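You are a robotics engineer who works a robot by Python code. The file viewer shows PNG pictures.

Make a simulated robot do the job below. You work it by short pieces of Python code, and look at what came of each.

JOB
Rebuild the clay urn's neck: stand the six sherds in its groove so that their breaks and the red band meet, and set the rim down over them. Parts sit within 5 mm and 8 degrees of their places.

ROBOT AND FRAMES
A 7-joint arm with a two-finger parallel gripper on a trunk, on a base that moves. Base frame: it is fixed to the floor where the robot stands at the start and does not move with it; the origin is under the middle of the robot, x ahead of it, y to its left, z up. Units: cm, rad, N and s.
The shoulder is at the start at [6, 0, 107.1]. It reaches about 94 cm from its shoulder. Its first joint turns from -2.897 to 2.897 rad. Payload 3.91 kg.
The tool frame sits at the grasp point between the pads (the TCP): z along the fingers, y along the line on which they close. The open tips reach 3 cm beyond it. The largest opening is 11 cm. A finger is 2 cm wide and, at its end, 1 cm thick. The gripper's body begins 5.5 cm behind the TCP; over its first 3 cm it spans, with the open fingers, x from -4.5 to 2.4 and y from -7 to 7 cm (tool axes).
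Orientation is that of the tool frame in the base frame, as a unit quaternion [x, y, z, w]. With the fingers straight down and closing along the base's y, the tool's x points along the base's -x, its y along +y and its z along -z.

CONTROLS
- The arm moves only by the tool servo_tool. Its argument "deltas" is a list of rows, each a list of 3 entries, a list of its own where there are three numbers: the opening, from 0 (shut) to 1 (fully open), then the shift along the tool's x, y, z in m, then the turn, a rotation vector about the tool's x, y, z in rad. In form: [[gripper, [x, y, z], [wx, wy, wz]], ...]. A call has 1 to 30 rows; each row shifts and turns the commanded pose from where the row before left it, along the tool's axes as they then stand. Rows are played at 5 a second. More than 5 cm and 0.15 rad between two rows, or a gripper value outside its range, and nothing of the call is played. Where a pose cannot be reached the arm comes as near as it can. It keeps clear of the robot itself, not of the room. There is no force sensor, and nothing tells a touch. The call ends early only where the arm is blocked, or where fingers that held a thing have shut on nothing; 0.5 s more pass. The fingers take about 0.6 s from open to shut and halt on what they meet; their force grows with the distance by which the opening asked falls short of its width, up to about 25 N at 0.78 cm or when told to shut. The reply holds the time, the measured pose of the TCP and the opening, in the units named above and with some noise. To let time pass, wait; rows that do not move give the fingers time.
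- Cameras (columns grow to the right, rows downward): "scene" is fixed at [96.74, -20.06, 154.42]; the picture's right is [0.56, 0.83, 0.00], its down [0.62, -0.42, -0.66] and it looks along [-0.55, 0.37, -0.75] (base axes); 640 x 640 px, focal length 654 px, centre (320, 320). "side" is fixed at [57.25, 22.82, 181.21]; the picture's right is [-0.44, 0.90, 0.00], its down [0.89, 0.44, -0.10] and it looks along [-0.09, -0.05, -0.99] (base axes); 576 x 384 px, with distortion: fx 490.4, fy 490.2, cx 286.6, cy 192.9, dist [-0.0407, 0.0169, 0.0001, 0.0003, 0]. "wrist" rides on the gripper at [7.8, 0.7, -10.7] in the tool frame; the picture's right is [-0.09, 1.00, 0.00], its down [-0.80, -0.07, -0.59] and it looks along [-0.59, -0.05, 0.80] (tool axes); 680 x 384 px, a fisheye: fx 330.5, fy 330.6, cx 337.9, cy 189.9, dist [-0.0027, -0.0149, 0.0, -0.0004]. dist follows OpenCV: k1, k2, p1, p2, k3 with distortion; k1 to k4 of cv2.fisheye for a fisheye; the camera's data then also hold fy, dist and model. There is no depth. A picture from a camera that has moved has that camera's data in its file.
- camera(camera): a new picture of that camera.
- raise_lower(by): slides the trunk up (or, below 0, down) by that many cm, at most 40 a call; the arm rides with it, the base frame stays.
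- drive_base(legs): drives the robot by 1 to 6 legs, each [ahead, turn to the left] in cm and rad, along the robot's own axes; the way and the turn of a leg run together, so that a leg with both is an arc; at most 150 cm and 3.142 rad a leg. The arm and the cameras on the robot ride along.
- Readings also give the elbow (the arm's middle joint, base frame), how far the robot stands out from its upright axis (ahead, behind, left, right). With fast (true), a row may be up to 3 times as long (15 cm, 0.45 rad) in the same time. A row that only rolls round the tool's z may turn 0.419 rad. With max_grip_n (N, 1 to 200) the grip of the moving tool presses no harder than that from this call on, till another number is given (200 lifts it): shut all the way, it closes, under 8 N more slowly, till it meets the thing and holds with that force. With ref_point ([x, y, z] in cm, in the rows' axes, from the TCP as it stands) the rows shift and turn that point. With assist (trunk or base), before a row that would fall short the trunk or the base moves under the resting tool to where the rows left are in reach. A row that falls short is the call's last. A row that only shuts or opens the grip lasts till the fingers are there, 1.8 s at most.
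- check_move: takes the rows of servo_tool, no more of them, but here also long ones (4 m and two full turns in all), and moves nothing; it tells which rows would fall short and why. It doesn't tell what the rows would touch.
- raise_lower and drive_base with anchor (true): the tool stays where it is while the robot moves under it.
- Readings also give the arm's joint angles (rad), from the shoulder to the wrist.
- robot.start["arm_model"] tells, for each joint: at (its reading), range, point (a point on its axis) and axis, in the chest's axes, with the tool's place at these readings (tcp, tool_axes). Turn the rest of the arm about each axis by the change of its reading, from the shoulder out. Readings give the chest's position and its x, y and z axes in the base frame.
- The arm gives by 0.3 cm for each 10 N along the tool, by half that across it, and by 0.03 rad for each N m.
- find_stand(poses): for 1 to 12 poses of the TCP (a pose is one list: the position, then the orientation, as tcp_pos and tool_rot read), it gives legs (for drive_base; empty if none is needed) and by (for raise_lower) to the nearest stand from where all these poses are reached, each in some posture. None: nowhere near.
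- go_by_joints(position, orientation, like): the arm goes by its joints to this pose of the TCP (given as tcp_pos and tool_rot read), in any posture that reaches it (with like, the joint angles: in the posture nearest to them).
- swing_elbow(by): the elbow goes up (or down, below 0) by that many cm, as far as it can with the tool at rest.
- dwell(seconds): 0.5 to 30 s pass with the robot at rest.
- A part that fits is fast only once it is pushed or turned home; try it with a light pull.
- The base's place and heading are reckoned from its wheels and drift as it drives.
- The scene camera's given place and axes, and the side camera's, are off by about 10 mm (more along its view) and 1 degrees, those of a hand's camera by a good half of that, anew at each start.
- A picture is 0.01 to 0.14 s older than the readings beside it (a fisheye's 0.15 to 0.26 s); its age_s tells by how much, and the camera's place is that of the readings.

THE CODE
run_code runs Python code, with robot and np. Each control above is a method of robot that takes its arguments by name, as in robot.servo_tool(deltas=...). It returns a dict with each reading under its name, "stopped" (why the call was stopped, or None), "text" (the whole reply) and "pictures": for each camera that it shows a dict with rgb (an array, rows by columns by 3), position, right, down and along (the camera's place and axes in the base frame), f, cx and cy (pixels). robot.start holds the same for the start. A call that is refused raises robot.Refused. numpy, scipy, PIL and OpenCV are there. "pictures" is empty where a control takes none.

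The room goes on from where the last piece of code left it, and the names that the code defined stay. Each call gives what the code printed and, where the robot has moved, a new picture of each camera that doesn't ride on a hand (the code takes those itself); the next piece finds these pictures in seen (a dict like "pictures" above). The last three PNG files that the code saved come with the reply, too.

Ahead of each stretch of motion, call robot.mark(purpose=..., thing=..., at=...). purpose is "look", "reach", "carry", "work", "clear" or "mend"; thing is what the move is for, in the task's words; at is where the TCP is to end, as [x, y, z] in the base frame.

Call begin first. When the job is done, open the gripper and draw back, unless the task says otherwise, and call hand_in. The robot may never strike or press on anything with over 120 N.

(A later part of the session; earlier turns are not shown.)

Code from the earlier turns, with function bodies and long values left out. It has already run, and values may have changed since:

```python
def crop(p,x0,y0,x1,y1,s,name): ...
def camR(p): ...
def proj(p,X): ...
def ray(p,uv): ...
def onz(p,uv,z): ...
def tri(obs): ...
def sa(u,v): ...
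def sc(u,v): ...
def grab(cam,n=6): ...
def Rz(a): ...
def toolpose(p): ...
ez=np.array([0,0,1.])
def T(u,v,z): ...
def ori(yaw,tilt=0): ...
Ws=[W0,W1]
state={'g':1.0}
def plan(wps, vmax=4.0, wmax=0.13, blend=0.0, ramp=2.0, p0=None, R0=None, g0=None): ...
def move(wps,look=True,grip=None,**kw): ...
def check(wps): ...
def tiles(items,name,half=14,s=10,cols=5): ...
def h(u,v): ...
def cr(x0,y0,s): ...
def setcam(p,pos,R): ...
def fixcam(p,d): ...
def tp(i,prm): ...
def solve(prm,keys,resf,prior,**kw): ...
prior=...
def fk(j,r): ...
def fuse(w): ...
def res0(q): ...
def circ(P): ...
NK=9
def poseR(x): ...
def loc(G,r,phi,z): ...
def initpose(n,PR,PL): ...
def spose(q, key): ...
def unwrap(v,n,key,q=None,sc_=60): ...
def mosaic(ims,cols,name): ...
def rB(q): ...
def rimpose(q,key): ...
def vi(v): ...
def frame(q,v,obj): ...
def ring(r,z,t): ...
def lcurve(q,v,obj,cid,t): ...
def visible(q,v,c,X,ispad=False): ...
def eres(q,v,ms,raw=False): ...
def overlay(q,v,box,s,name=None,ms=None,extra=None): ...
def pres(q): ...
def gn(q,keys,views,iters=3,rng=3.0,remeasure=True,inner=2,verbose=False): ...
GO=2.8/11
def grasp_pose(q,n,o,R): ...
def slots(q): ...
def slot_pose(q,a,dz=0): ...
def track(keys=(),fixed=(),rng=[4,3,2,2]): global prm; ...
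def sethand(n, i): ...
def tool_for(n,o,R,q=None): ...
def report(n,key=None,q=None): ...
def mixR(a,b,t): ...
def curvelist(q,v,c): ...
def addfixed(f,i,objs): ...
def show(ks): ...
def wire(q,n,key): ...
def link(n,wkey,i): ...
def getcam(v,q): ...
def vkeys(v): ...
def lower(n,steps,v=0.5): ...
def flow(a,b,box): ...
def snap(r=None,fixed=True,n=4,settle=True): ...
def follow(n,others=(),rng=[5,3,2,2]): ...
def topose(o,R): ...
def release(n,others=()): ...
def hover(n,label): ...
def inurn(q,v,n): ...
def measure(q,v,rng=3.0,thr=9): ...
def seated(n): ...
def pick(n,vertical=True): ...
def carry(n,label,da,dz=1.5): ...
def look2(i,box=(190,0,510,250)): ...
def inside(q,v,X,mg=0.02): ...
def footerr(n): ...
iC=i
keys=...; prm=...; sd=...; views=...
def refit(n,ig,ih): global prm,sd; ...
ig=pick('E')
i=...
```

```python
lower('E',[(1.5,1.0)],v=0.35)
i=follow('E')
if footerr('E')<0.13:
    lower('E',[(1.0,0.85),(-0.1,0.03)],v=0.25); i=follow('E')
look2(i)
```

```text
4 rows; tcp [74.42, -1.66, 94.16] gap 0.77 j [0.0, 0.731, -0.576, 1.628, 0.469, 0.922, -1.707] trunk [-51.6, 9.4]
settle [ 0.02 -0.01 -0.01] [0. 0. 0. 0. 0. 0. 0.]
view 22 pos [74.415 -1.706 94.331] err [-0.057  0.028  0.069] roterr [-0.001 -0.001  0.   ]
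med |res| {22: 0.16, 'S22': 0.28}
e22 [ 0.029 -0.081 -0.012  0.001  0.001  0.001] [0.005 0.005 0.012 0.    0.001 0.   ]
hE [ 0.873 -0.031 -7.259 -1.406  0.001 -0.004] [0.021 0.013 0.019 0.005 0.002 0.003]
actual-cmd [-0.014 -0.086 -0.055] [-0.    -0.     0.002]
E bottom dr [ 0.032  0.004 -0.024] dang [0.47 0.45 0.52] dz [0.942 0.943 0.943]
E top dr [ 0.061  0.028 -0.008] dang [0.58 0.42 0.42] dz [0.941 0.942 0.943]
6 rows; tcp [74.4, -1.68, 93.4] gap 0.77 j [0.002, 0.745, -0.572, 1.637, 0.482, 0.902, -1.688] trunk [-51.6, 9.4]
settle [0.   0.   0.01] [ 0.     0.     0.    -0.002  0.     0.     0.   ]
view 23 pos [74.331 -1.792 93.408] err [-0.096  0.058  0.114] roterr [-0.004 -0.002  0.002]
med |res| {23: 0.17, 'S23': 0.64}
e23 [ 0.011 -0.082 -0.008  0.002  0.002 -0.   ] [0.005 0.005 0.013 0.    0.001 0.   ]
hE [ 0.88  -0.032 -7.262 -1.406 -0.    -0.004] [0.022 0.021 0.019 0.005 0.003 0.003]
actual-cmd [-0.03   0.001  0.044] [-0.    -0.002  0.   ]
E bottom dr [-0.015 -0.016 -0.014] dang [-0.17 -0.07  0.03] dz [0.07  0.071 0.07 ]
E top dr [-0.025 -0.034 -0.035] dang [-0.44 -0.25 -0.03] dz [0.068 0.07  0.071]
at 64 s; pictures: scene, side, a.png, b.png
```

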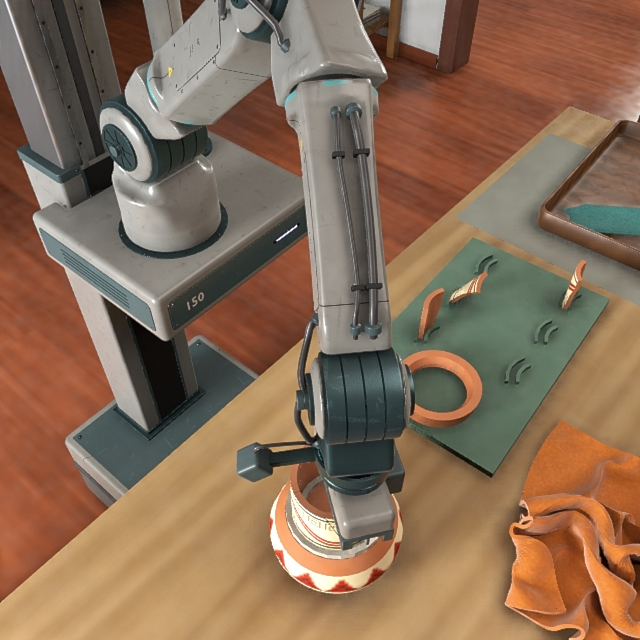

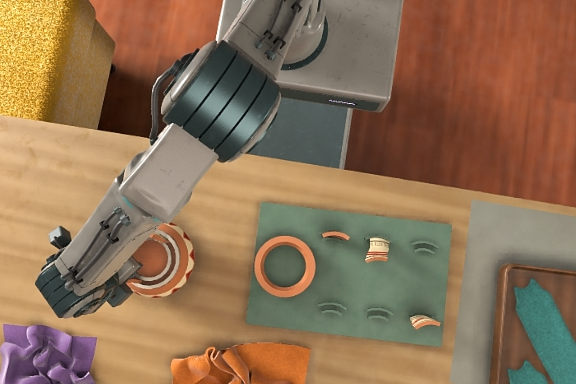

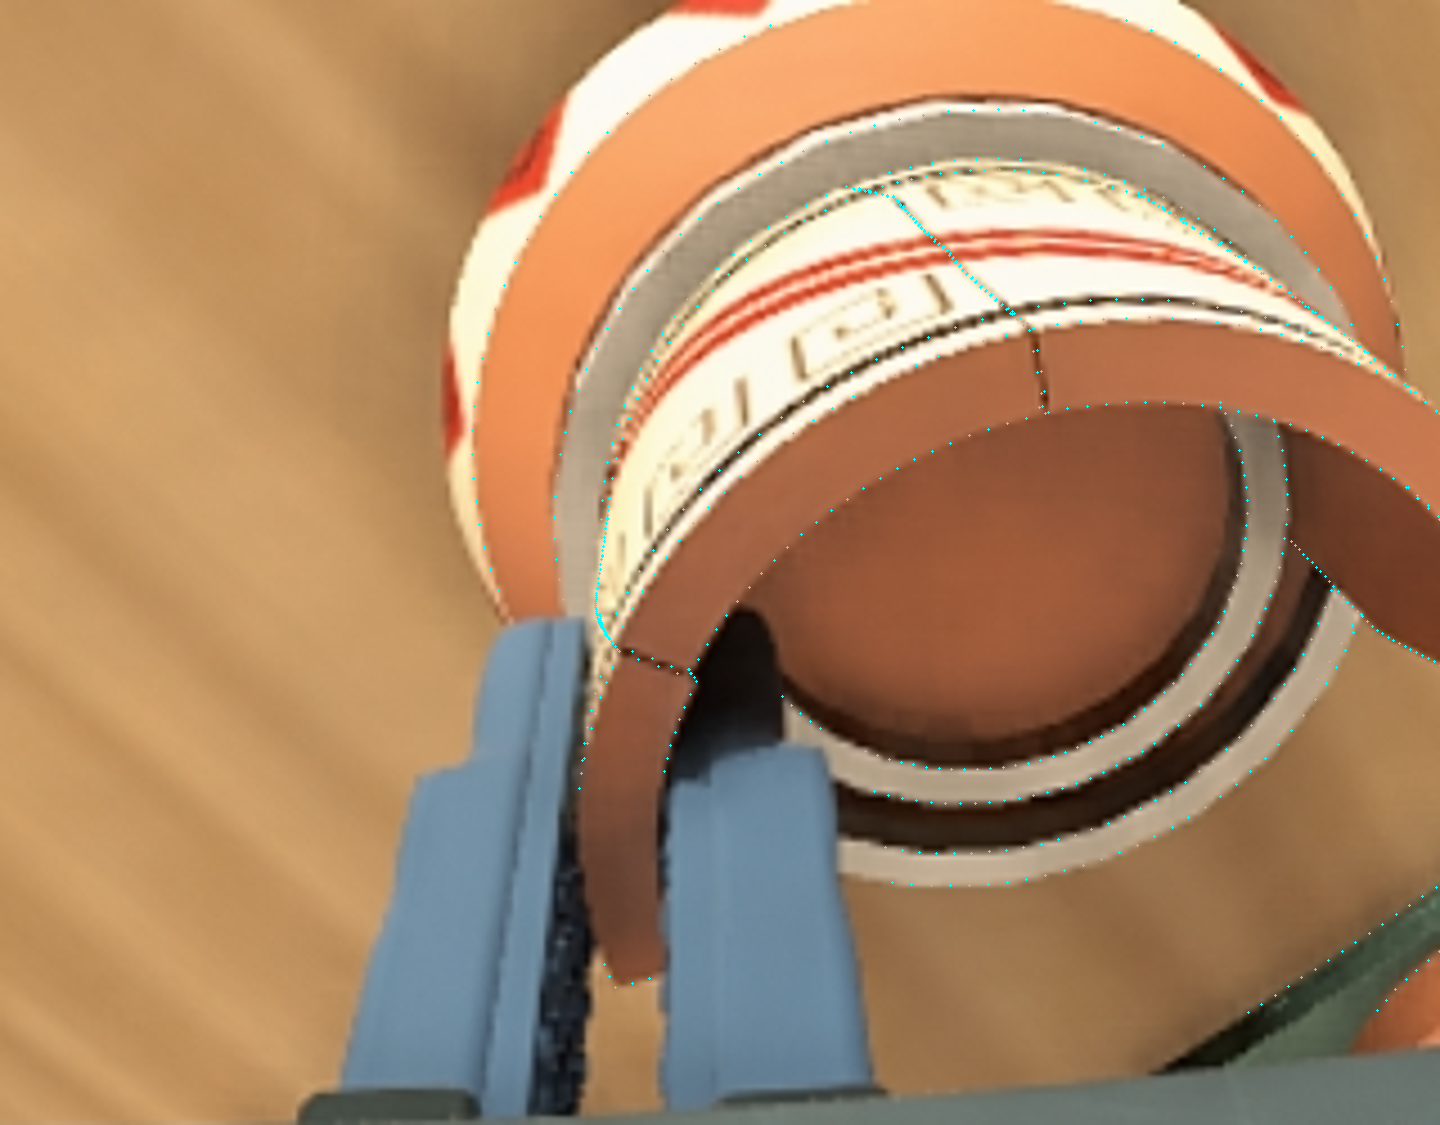

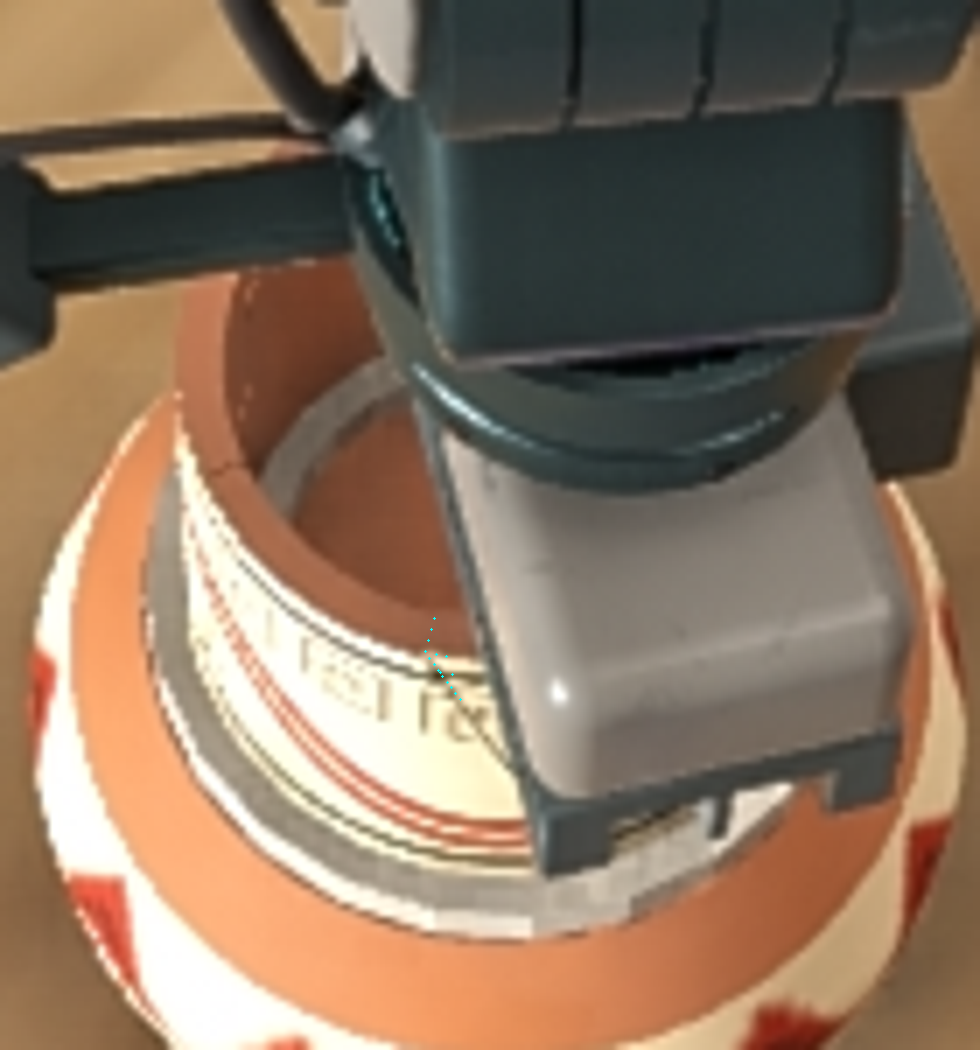

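```python
i=release('E'); iE=i
overlay(prm,i,(190,0,510,250),4.5,'a.png')
if np.abs(prm['qE'][4:]).max()<0.04:
    o,R=spose(prm,'pB2'); gp,gR=grasp_pose(prm,'B',o,R); ax=R[:,2]; print(gp,ax)
    p0,R0=state['p'],state['R']; up=p0+6.5*ez
    mid=up+(gp+8*ax-up)*0.45; mid[2]=100
    wp=[(up,R0,GO,2.0),(mid,mixR(R0,gR,.45),GO),(gp+8.5*ax,gR,GO),(gp+5*ax,gR,GO,2.5)]
    check(wp+[(gp,gR,GO)])
    robot.mark(purpose="reach",thing="fourth sherd",at=[float(x) for x in gp])
    move(wp,wmax=0.145); prior['pB2']=(prm['pB2'].copy(),np.array([.05,.05,.05,.01,.01,.01]))
    i=track(['pB2'],rng=[7,5,3,2,2]); prior.pop('pB2')
    seated('E')
    views+=[iE,i,addfixed('S',i,['E','C','D','U','urn']),addfixed('D',i,['E','C','D','U','urn'])]; keys+=['e%d'%iE,'e%d'%i,'qE']
    prm,sd=gn(prm,keys,views,iters=2,rng=[3,2],remeasure=views[-4:])
    show(['urn','G','e%d'%i,'pB2','sE','sB']); report('C'); report('E'); print(np.degrees(slots(prm)[1]))
    overlay(prm,i,(0,0,680,260),2.5,'b.png'); overlay(prm,'S%d'%i,(265,425,405,575),7,'c.png')
```

```text
settle [0. 0. 0.] [0. 0. 0. 0. 0. 0. 0.]
med |res| {24: 0.17, 'S24': 0.56}
e24 [ 0.018 -0.083 -0.004  0.002  0.002 -0.   ] [0.005 0.005 0.012 0.    0.001 0.   ]
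qE [74.68  -1.076 86.052 -0.17   0.003  0.007] [0.037 0.05  0.045 0.006 0.007 0.005]
actual-cmd [ 0.021  0.005 -0.01 ] [ 0. -0. -0.]
E bottom dr [-0.04  -0.062 -0.076] dang [-0.63 -0.39 -0.08] dz [0.049 0.05  0.053]
E top dr [ 0.044  0.018 -0.009] dang [-0.43 -0.53 -0.5 ] dz [0.053 0.049 0.05 ]
[51.006 38.89  85.63 ] [0.489 0.136 0.861]
every row is in reach
19 rows; tcp [53.38, 39.66, 90.1] gap 2.79 j [-0.595, 0.859, -0.255, 1.503, 0.403, 1.333, -1.576] trunk [-51.6, 9.4]
settle [ 0.01  0.02 -0.01] [ 0.     0.     0.     0.     0.    -0.001  0.   ]
view 25 pos [53.265 39.821 90.2  ] err [-0.188  0.252  0.263] roterr [-0.003 -0.003 -0.001]
med |res| {25: 0.2}
e25 [ 0.162 -0.192 -0.055  0.    -0.    -0.   ] [0.025 0.014 0.021 0.002 0.001 0.002]
pB2 [47.002 38.683 79.447  3.44  -0.146  0.515] [0.03  0.035 0.038 0.004 0.005 0.003]
actual-cmd [ 0.061 -0.029  0.06 ] [-0.002 -0.002 -0.002]
med |res| {0: 0.14, 1: 0.16, 2: 0.12, 3: 0.15, 4: 0.14, 5: 0.12, 'S': 0.11, 'D': 0.12, 'S5': 0.19, 'D4': 0.1, 6: 0.14, 7: 0.18, 8: 0.16, 'S7': 0.11, 10: 0.15, 'S10': 0.11, 12: 0.16, 13: 0.12, 'S13': 0.11, 'D13': 0.1, 14: 0.12, 15: 0.13, 'S14': 0.09, 'S15': 0.11, 18: 0.12, 19: 0.14, 'S19': 0.12, 'D19': 0.11, 20: 0.14, 21: 0.15, 'S20': 0.13, 'S21': 0.15, 24: 0.16, 25: 0.23, 'S25': 0.14, 'D25': 0.11}
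urn [70.209 -0.225 86.843] [0.025 0.024 0.05 ]
G [4.963 4.266 7.599 7.064 1.22 ] [0.006 0.005 0.017 0.017 0.017]
e25 [ 0.159 -0.176 -0.06  -0.001  0.001 -0.001] [0.035 0.027 0.028 0.001 0.001 0.001]
pB2 [47.043 38.702 79.463  3.428 -0.146  0.513] [0.03  0.043 0.054 0.008 0.003 0.002]
sE [ 17.5  16.3  15.2  11.4   7.7   6.8   6.    5.8   5.3 -17.5 -18.1 -18.8 -19.8 -20.9 -24.7 -28.9 -33.3 -37.8] 
sB [ 24.2  25.   25.5  26.3  27.5  31.2  35.2  38.8  42.2 -24.2 -21.2 -18.2 -17.3 -16.6 -13.1 -10.1  -9.2  -8.9] 
C bottom dr [0.039 0.026 0.01 ] dang [ 0.03 -0.1  -0.13] dz [0.012 0.005 0.   ]
C top dr [0.04  0.042 0.038] dang [0.39 0.23 0.09] dz [0.015 0.009 0.003]
E bottom dr [ 0.005 -0.008 -0.018] dang [0.04 0.1  0.2 ] dz [-0.005 -0.005 -0.003]
E top dr [0.036 0.021 0.005] dang [0.13 0.05 0.05] dz [-0.004 -0.005 -0.004]
0.759793251594317
at 70 s; pictures: scene, side, a.png, b.png, c.png
```

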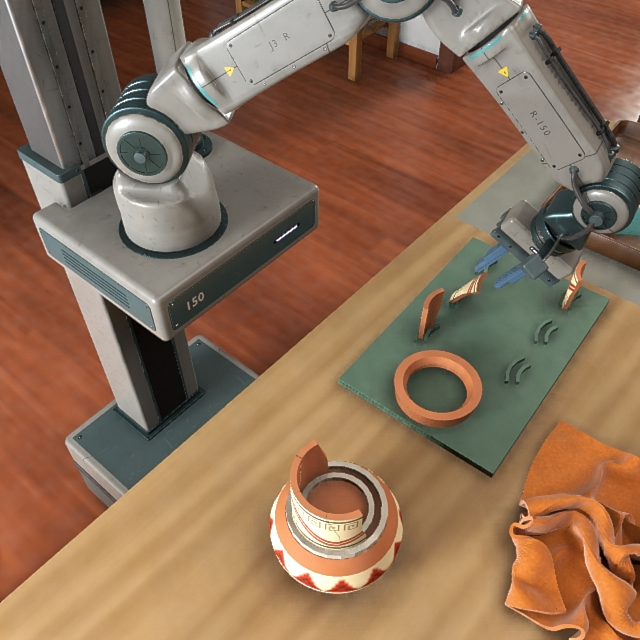

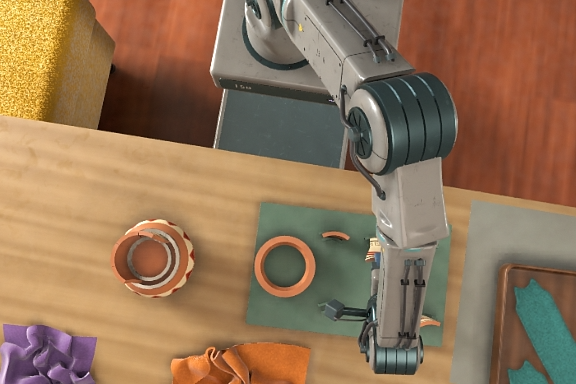

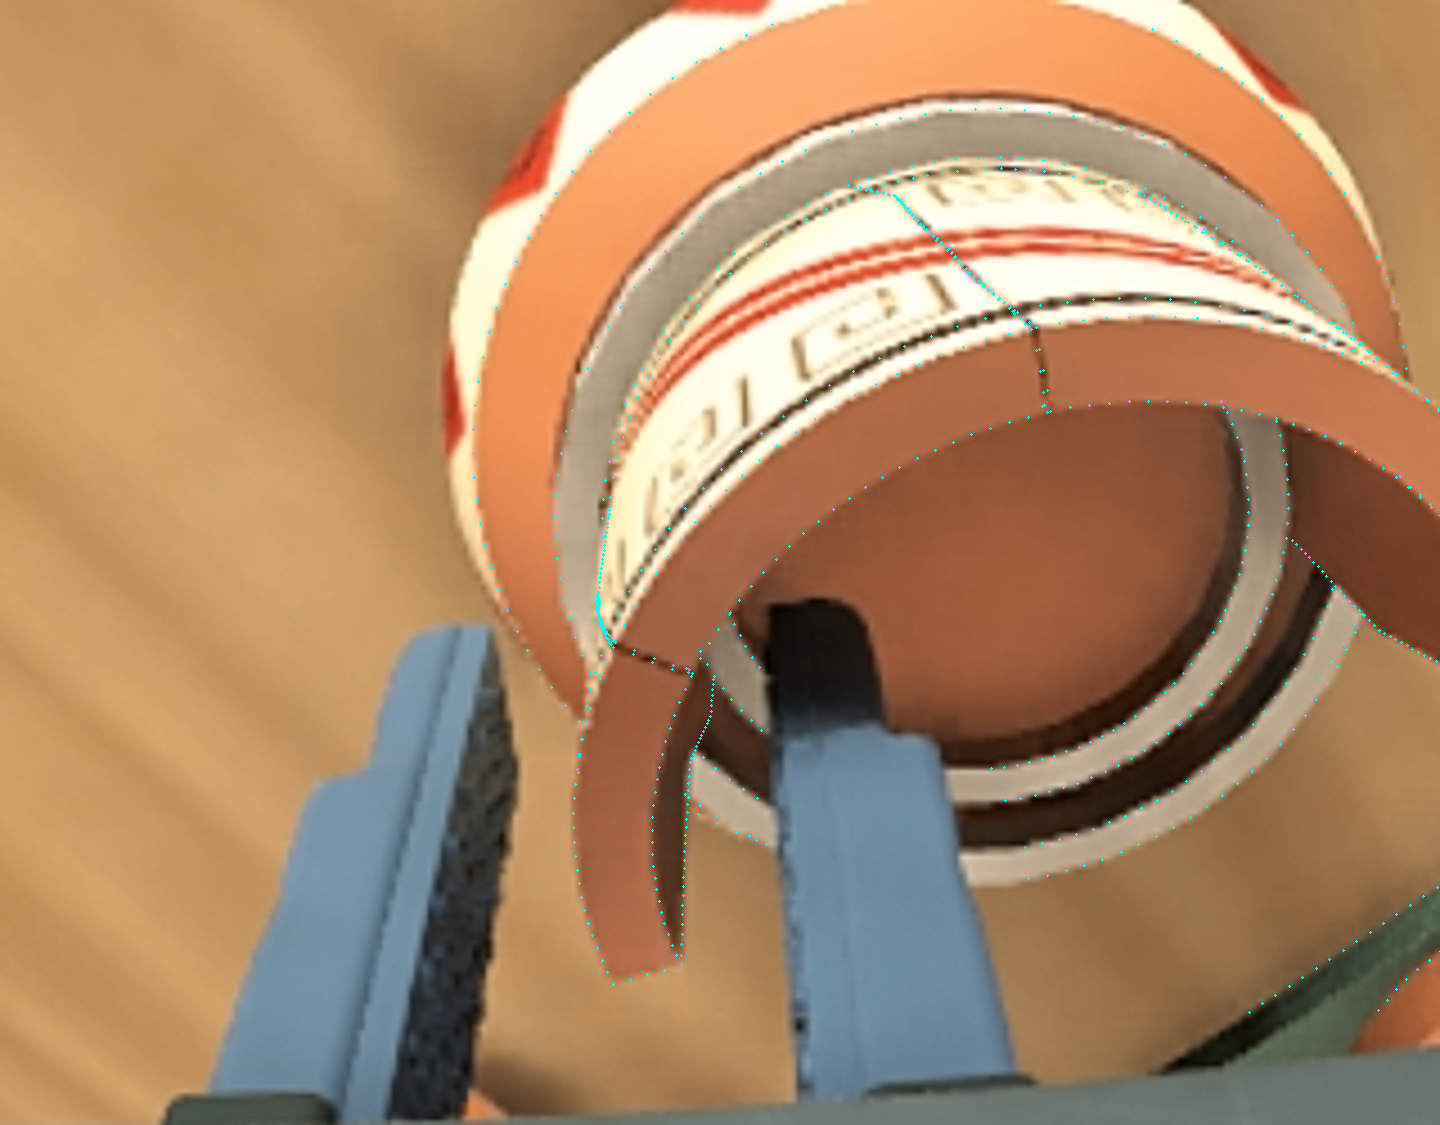

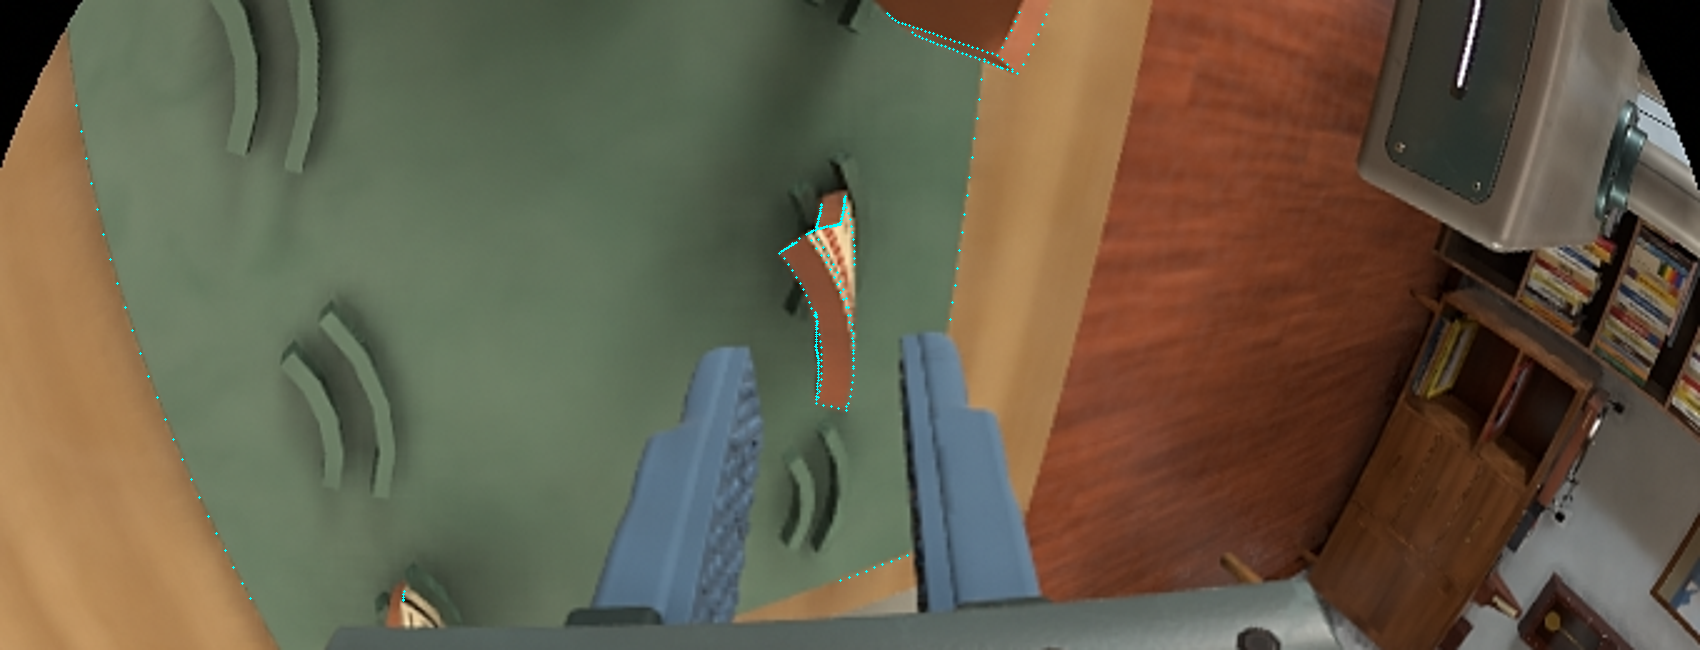

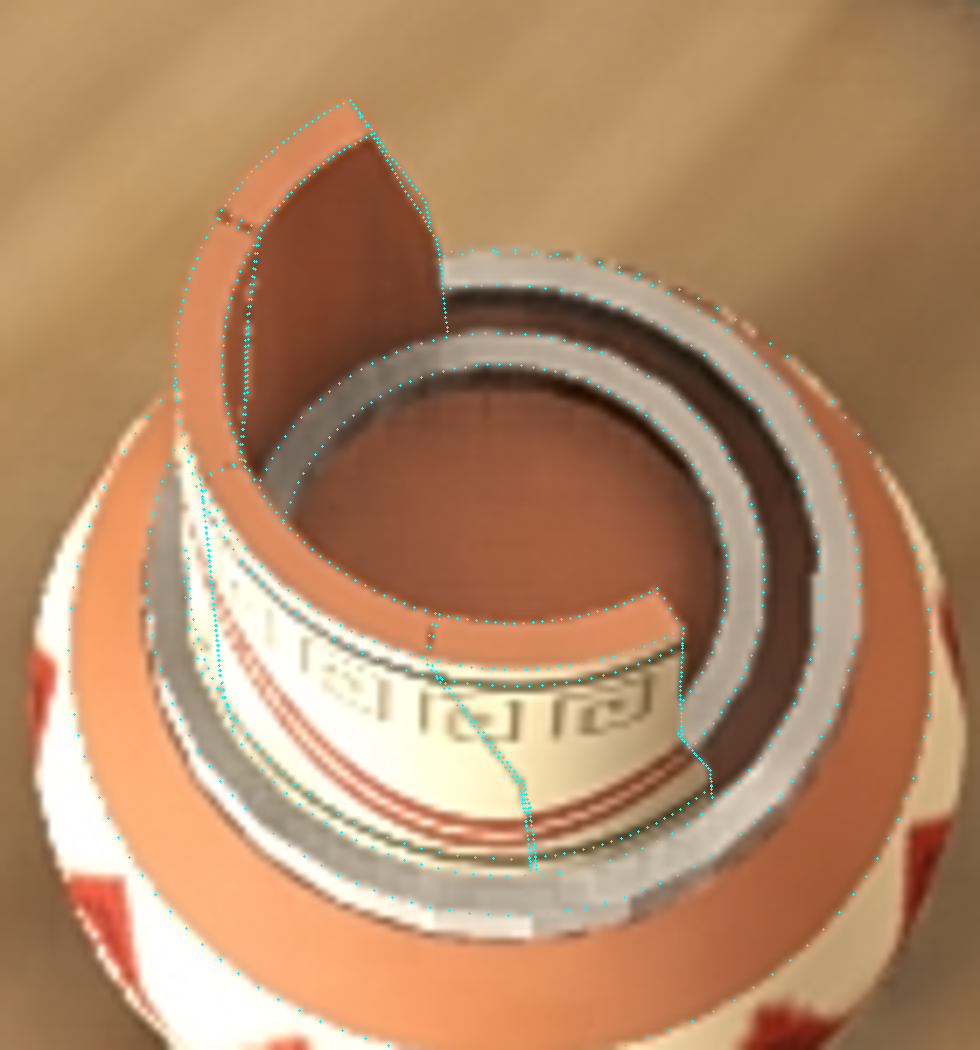

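```python
def carry(n,label,da,dz=1.5,datop=None):
    sl,_=slots(prm)
    fp,fR=tool_for(n,*slot_pose(prm,sl[n]))
    hp,hR=tool_for(n,*slot_pose(prm,sl[n]+np.radians(da),dz))
    top,tR=tool_for(n,*slot_pose(prm,sl[n]+np.radians(da*1.5 if datop is None else datop),10.5))
    p0,R0=state['p'],state['R']; ax=-R0.apply([0,0,1])
    mid=p0+(hp-p0)*0.6; mid[2]=103.5
    p1=p0+3.5*ax; p2=p1+6*ez+0.08*(hp-p0)*[1,1,0]
    wp=[(p1,R0,0,1.5),(p2,mixR(R0,hR,.15),0,3.0),(mid,mixR(R0,hR,.7),0),(top,tR,0),(hp,hR,0,2.0)]
    check(wp)
    robot.mark(purpose="carry",thing=label,at=[float(x) for x in fp])
    move(wp,wmax=0.145); return follow(n,rng=[7,5,3,2,2])
state['p'],state['R']=tp(25,prm)
ig=pick('B',vertical=False); overlay(prm,ig,(250,50,430,250),4,'c.png')
if 0.7<Ws[ig]['g']<0.95:
    i=carry('B','fourth sherd',-5.5); refit('B',ig,i); look2(i,(130,0,450,250))
```

```text
None [50.9, 39.01, 85.56] 0.8 [-0.604, 0.89, -0.225, 1.593, 0.415, 1.21, -1.593]
hand init [ 1.     0.073 -7.244  1.379  0.001 -0.004]
med |res| {26: 0.18}
e26 [ 0.091 -0.165 -0.018  0.001  0.001  0.001] [0.026 0.007 0.02  0.002 0.001 0.002]
hB [ 0.946 -0.038 -7.232  1.352 -0.    -0.006] [0.026 0.018 0.045 0.009 0.002 0.003]
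actual-cmd [ 0.017 -0.039 -0.058] [-0.002 -0.001  0.003]
every row is in reach
21 rows; tcp [66.89, 2.87, 94.63] gap 0.8 j [-0.208, 0.586, -0.672, 1.925, 0.492, 0.806, -1.309] trunk [-51.6, 9.4]
settle [0.   0.01 0.01] [ 0.     0.     0.    -0.002  0.     0.     0.   ]
view 27 pos [66.617  2.792 94.773] err [-0.184  0.036 -0.002] roterr [-0.001  0.001 -0.002]
med |res| {27: 0.14, 'S27': 0.25}
e27 [-0.01  -0.059 -0.039  0.001  0.001 -0.001] [0.006 0.004 0.009 0.    0.001 0.   ]
hB [ 0.956 -0.059 -7.221  1.357  0.    -0.006] [0.012 0.013 0.018 0.004 0.002 0.002]
actual-cmd [-0.033 -0.003 -0.173] [ 0.002  0.002 -0.003]
B bottom dr [0.012 0.014 0.017] dang [-5.31 -5.31 -5.32] dz [1.334 1.337 1.336]
B top dr [-0.01  -0.008 -0.003] dang [-5.4  -5.27 -5.17] dz [1.336 1.337 1.334]
med |res| {0: 0.14, 1: 0.16, 2: 0.12, 3: 0.15, 4: 0.15, 5: 0.13, 'S': 0.1, 'D': 0.12, 'S5': 0.19, 'D4': 0.1, 6: 0.13, 7: 0.18, 8: 0.16, 'S7': 0.11, 10: 0.15, 'S10': 0.11, 12: 0.16, 13: 0.12, 'S13': 0.11, 'D13': 0.1, 14: 0.12, 15: 0.13, 'S14': 0.08, 'S15': 0.11, 18: 0.13, 19: 0.14, 'S19': 0.12, 'D19': 0.11, 20: 0.14, 21: 0.15, 'S20': 0.13, 'S21': 0.14, 24: 0.16, 25: 0.21, 'S25': 0.14, 'D25': 0.1, 26: 0.18, 27: 0.13, 'S26': 0.12, 'S27': 0.13}
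urn [70.207 -0.211 86.853] [0.024 0.023 0.048]
G [4.964 4.267 7.601 7.066 1.221] [0.005 0.005 0.016 0.017 0.016]
e26 [ 0.075 -0.149 -0.024  0.001  0.001  0.001] [0.035 0.024 0.027 0.002 0.001 0.002]
e27 [-0.013 -0.046 -0.032  0.001  0.001 -0.001] [0.022 0.024 0.021 0.001 0.001 0.001]
gB [ 0.963 -0.024 -7.202  1.359 -0.    -0.011] [0.026 0.017 0.056 0.009 0.002 0.004]
hB [ 0.953 -0.025 -7.195  1.368  0.003 -0.006] [0.02  0.019 0.056 0.008 0.003 0.004]
sB [ 24.5  25.2  25.6  26.5  27.5  31.2  35.1  38.6  42.3 -24.5 -21.3 -18.1 -17.3 -16.6 -13.1 -10.   -9.2  -8.9] 
B bottom dr [0.056 0.045 0.028] dang [-4.91 -5.11 -5.23] dz [1.36  1.364 1.363]
B top dr [ 0.007 -0.01  -0.023] dang [-5.21 -5.12 -4.95] dz [1.363 1.364 1.36 ]
gap 0.7726784671320641
at 78 s; pictures: scene, side, c.png, a.png, b.png
```

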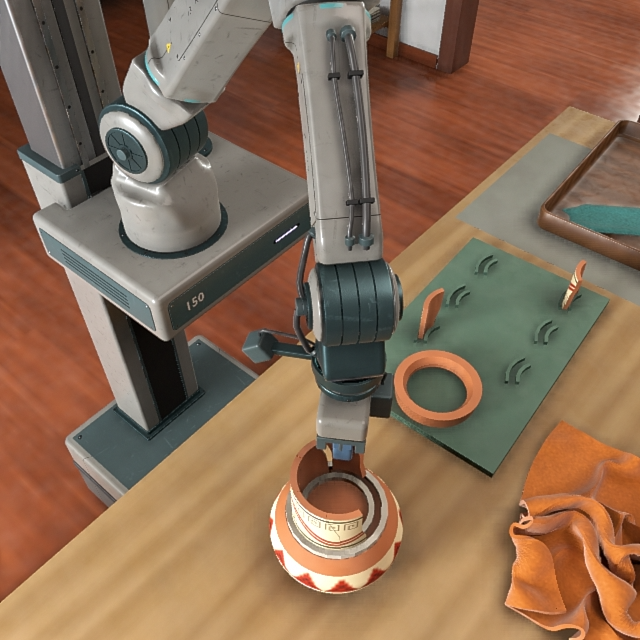

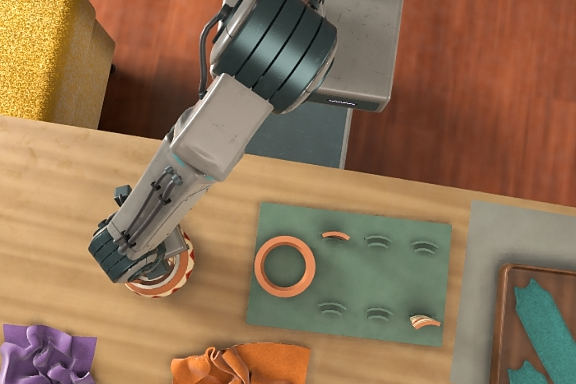

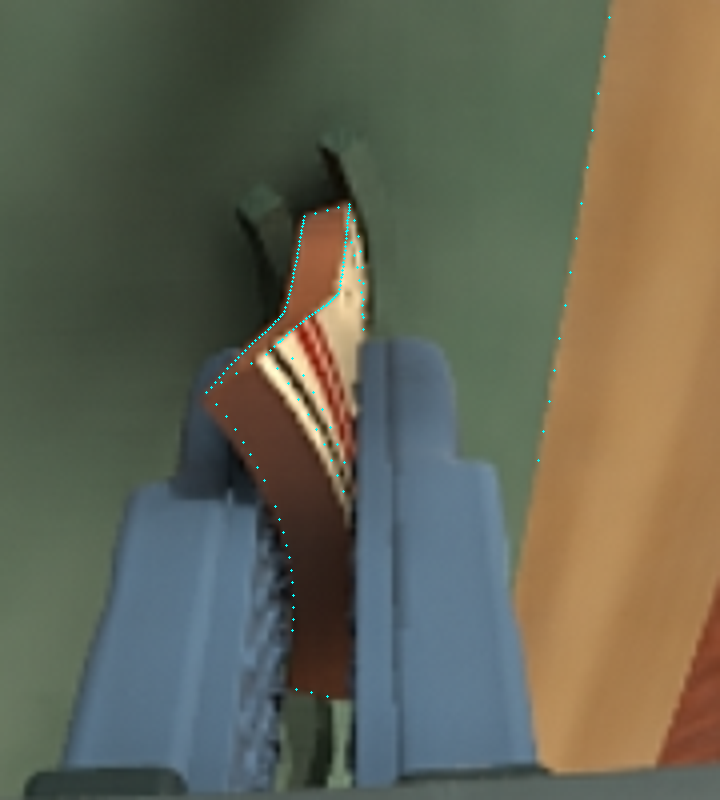

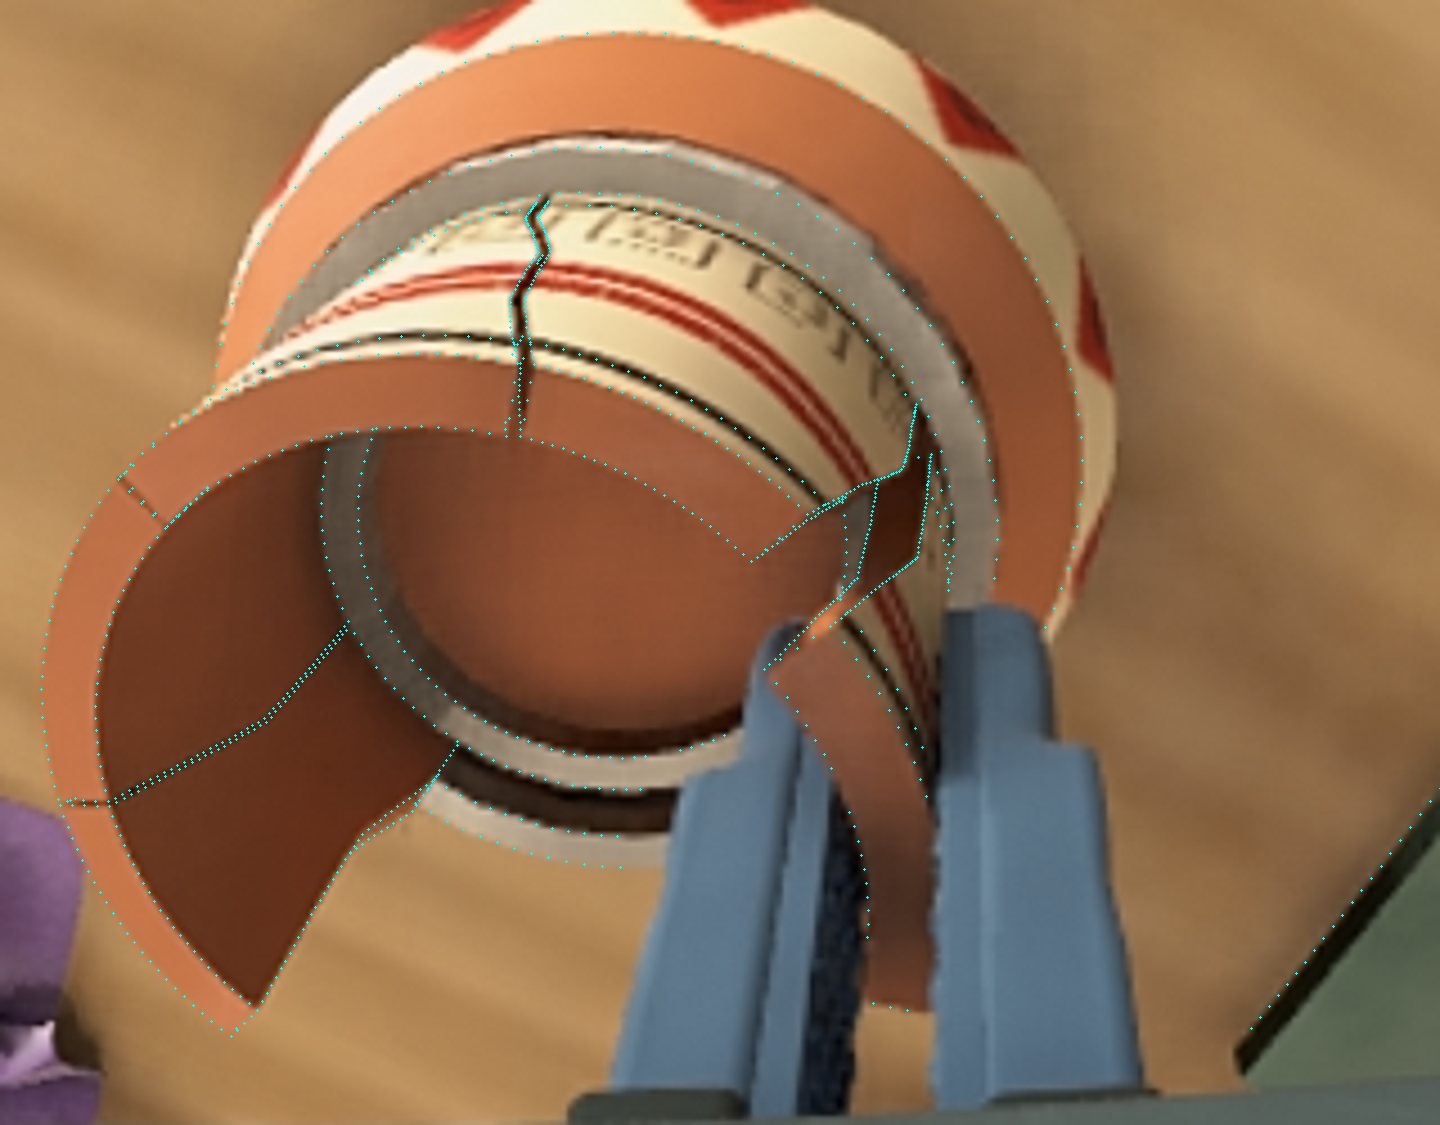

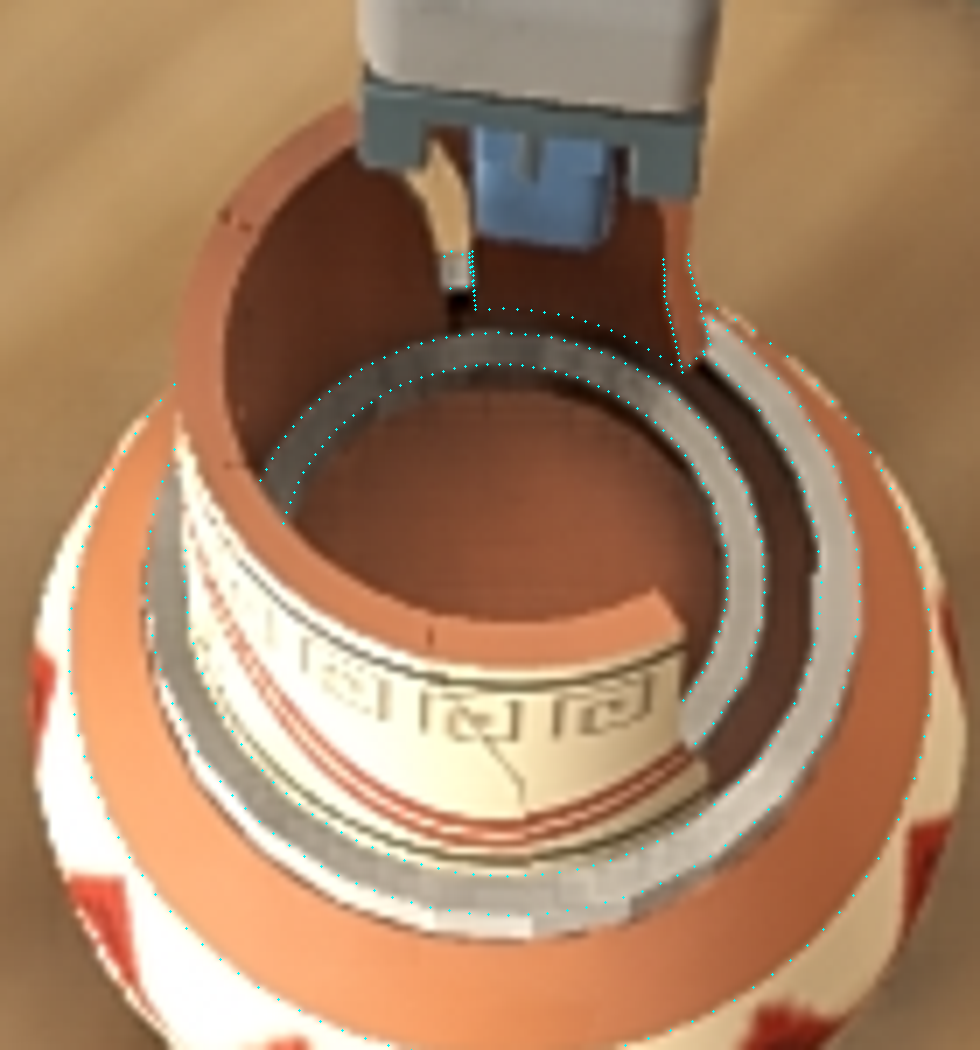

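```python
lower('B',[(-1.8,1.0)],v=0.35)
i=follow('B')
if footerr('B')<0.13:
    lower('B',[(-1.2,0.85),(0.1,0.03)],v=0.25); i=follow('B')
look2(i,(130,0,450,250))
```

```text
3 rows; tcp [66.52, 2.61, 94.18] gap 0.8 j [-0.195, 0.581, -0.656, 1.939, 0.485, 0.78, -1.361] trunk [-51.6, 9.4]
settle [0.01 0.03 0.01] [0.    0.    0.    0.    0.    0.    0.001]
view 28 pos [66.557  2.634 94.324] err [-0.033  0.074  0.079] roterr [-0.001 -0.003  0.001]
med |res| {28: 0.14, 'S28': 0.2}
e28 [-0.009 -0.06  -0.018  0.001  0.001  0.001] [0.006 0.004 0.008 0.    0.001 0.   ]
hB [ 0.969 -0.037 -7.21   1.37   0.003 -0.004] [0.013 0.013 0.018 0.004 0.002 0.002]
actual-cmd [-0.046 -0.028 -0.054] [-0.001 -0.002  0.003]
B bottom dr [-0.01  -0.009 -0.003] dang [-1.57 -1.45 -1.34] dz [0.931 0.931 0.933]
B top dr [0.011 0.013 0.015] dang [-1.49 -1.49 -1.49] dz [0.931 0.932 0.936]
6 rows; tcp [66.53, 2.5, 93.33] gap 0.8 j [-0.192, 0.602, -0.658, 1.944, 0.515, 0.77, -1.414] trunk [-51.6, 9.4]
settle [0.   0.01 0.  ] [0.    0.    0.002 0.    0.    0.    0.   ]
view 29 pos [66.466  2.469 93.357] err [-0.012  0.047  0.068] roterr [ 0.001  0.003 -0.004]
med |res| {29: 0.12, 'S29': 0.1}
e29 [-0.04  -0.068  0.039  0.     0.001 -0.001] [0.006 0.004 0.009 0.    0.001 0.   ]
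hB [ 0.964 -0.038 -7.208  1.373  0.002 -0.004] [0.018 0.02  0.019 0.005 0.003 0.003]
actual-cmd [-0.027  0.004  0.023] [ 0.002  0.004 -0.003]
B bottom dr [0.03  0.046 0.057] dang [0.6  0.47 0.27] dz [0.05  0.055 0.056]
B top dr [0.014 0.024 0.031] dang [0.35 0.32 0.24] dz [0.053 0.056 0.054]
at 82 s; pictures: scene, side, a.png, b.png
```

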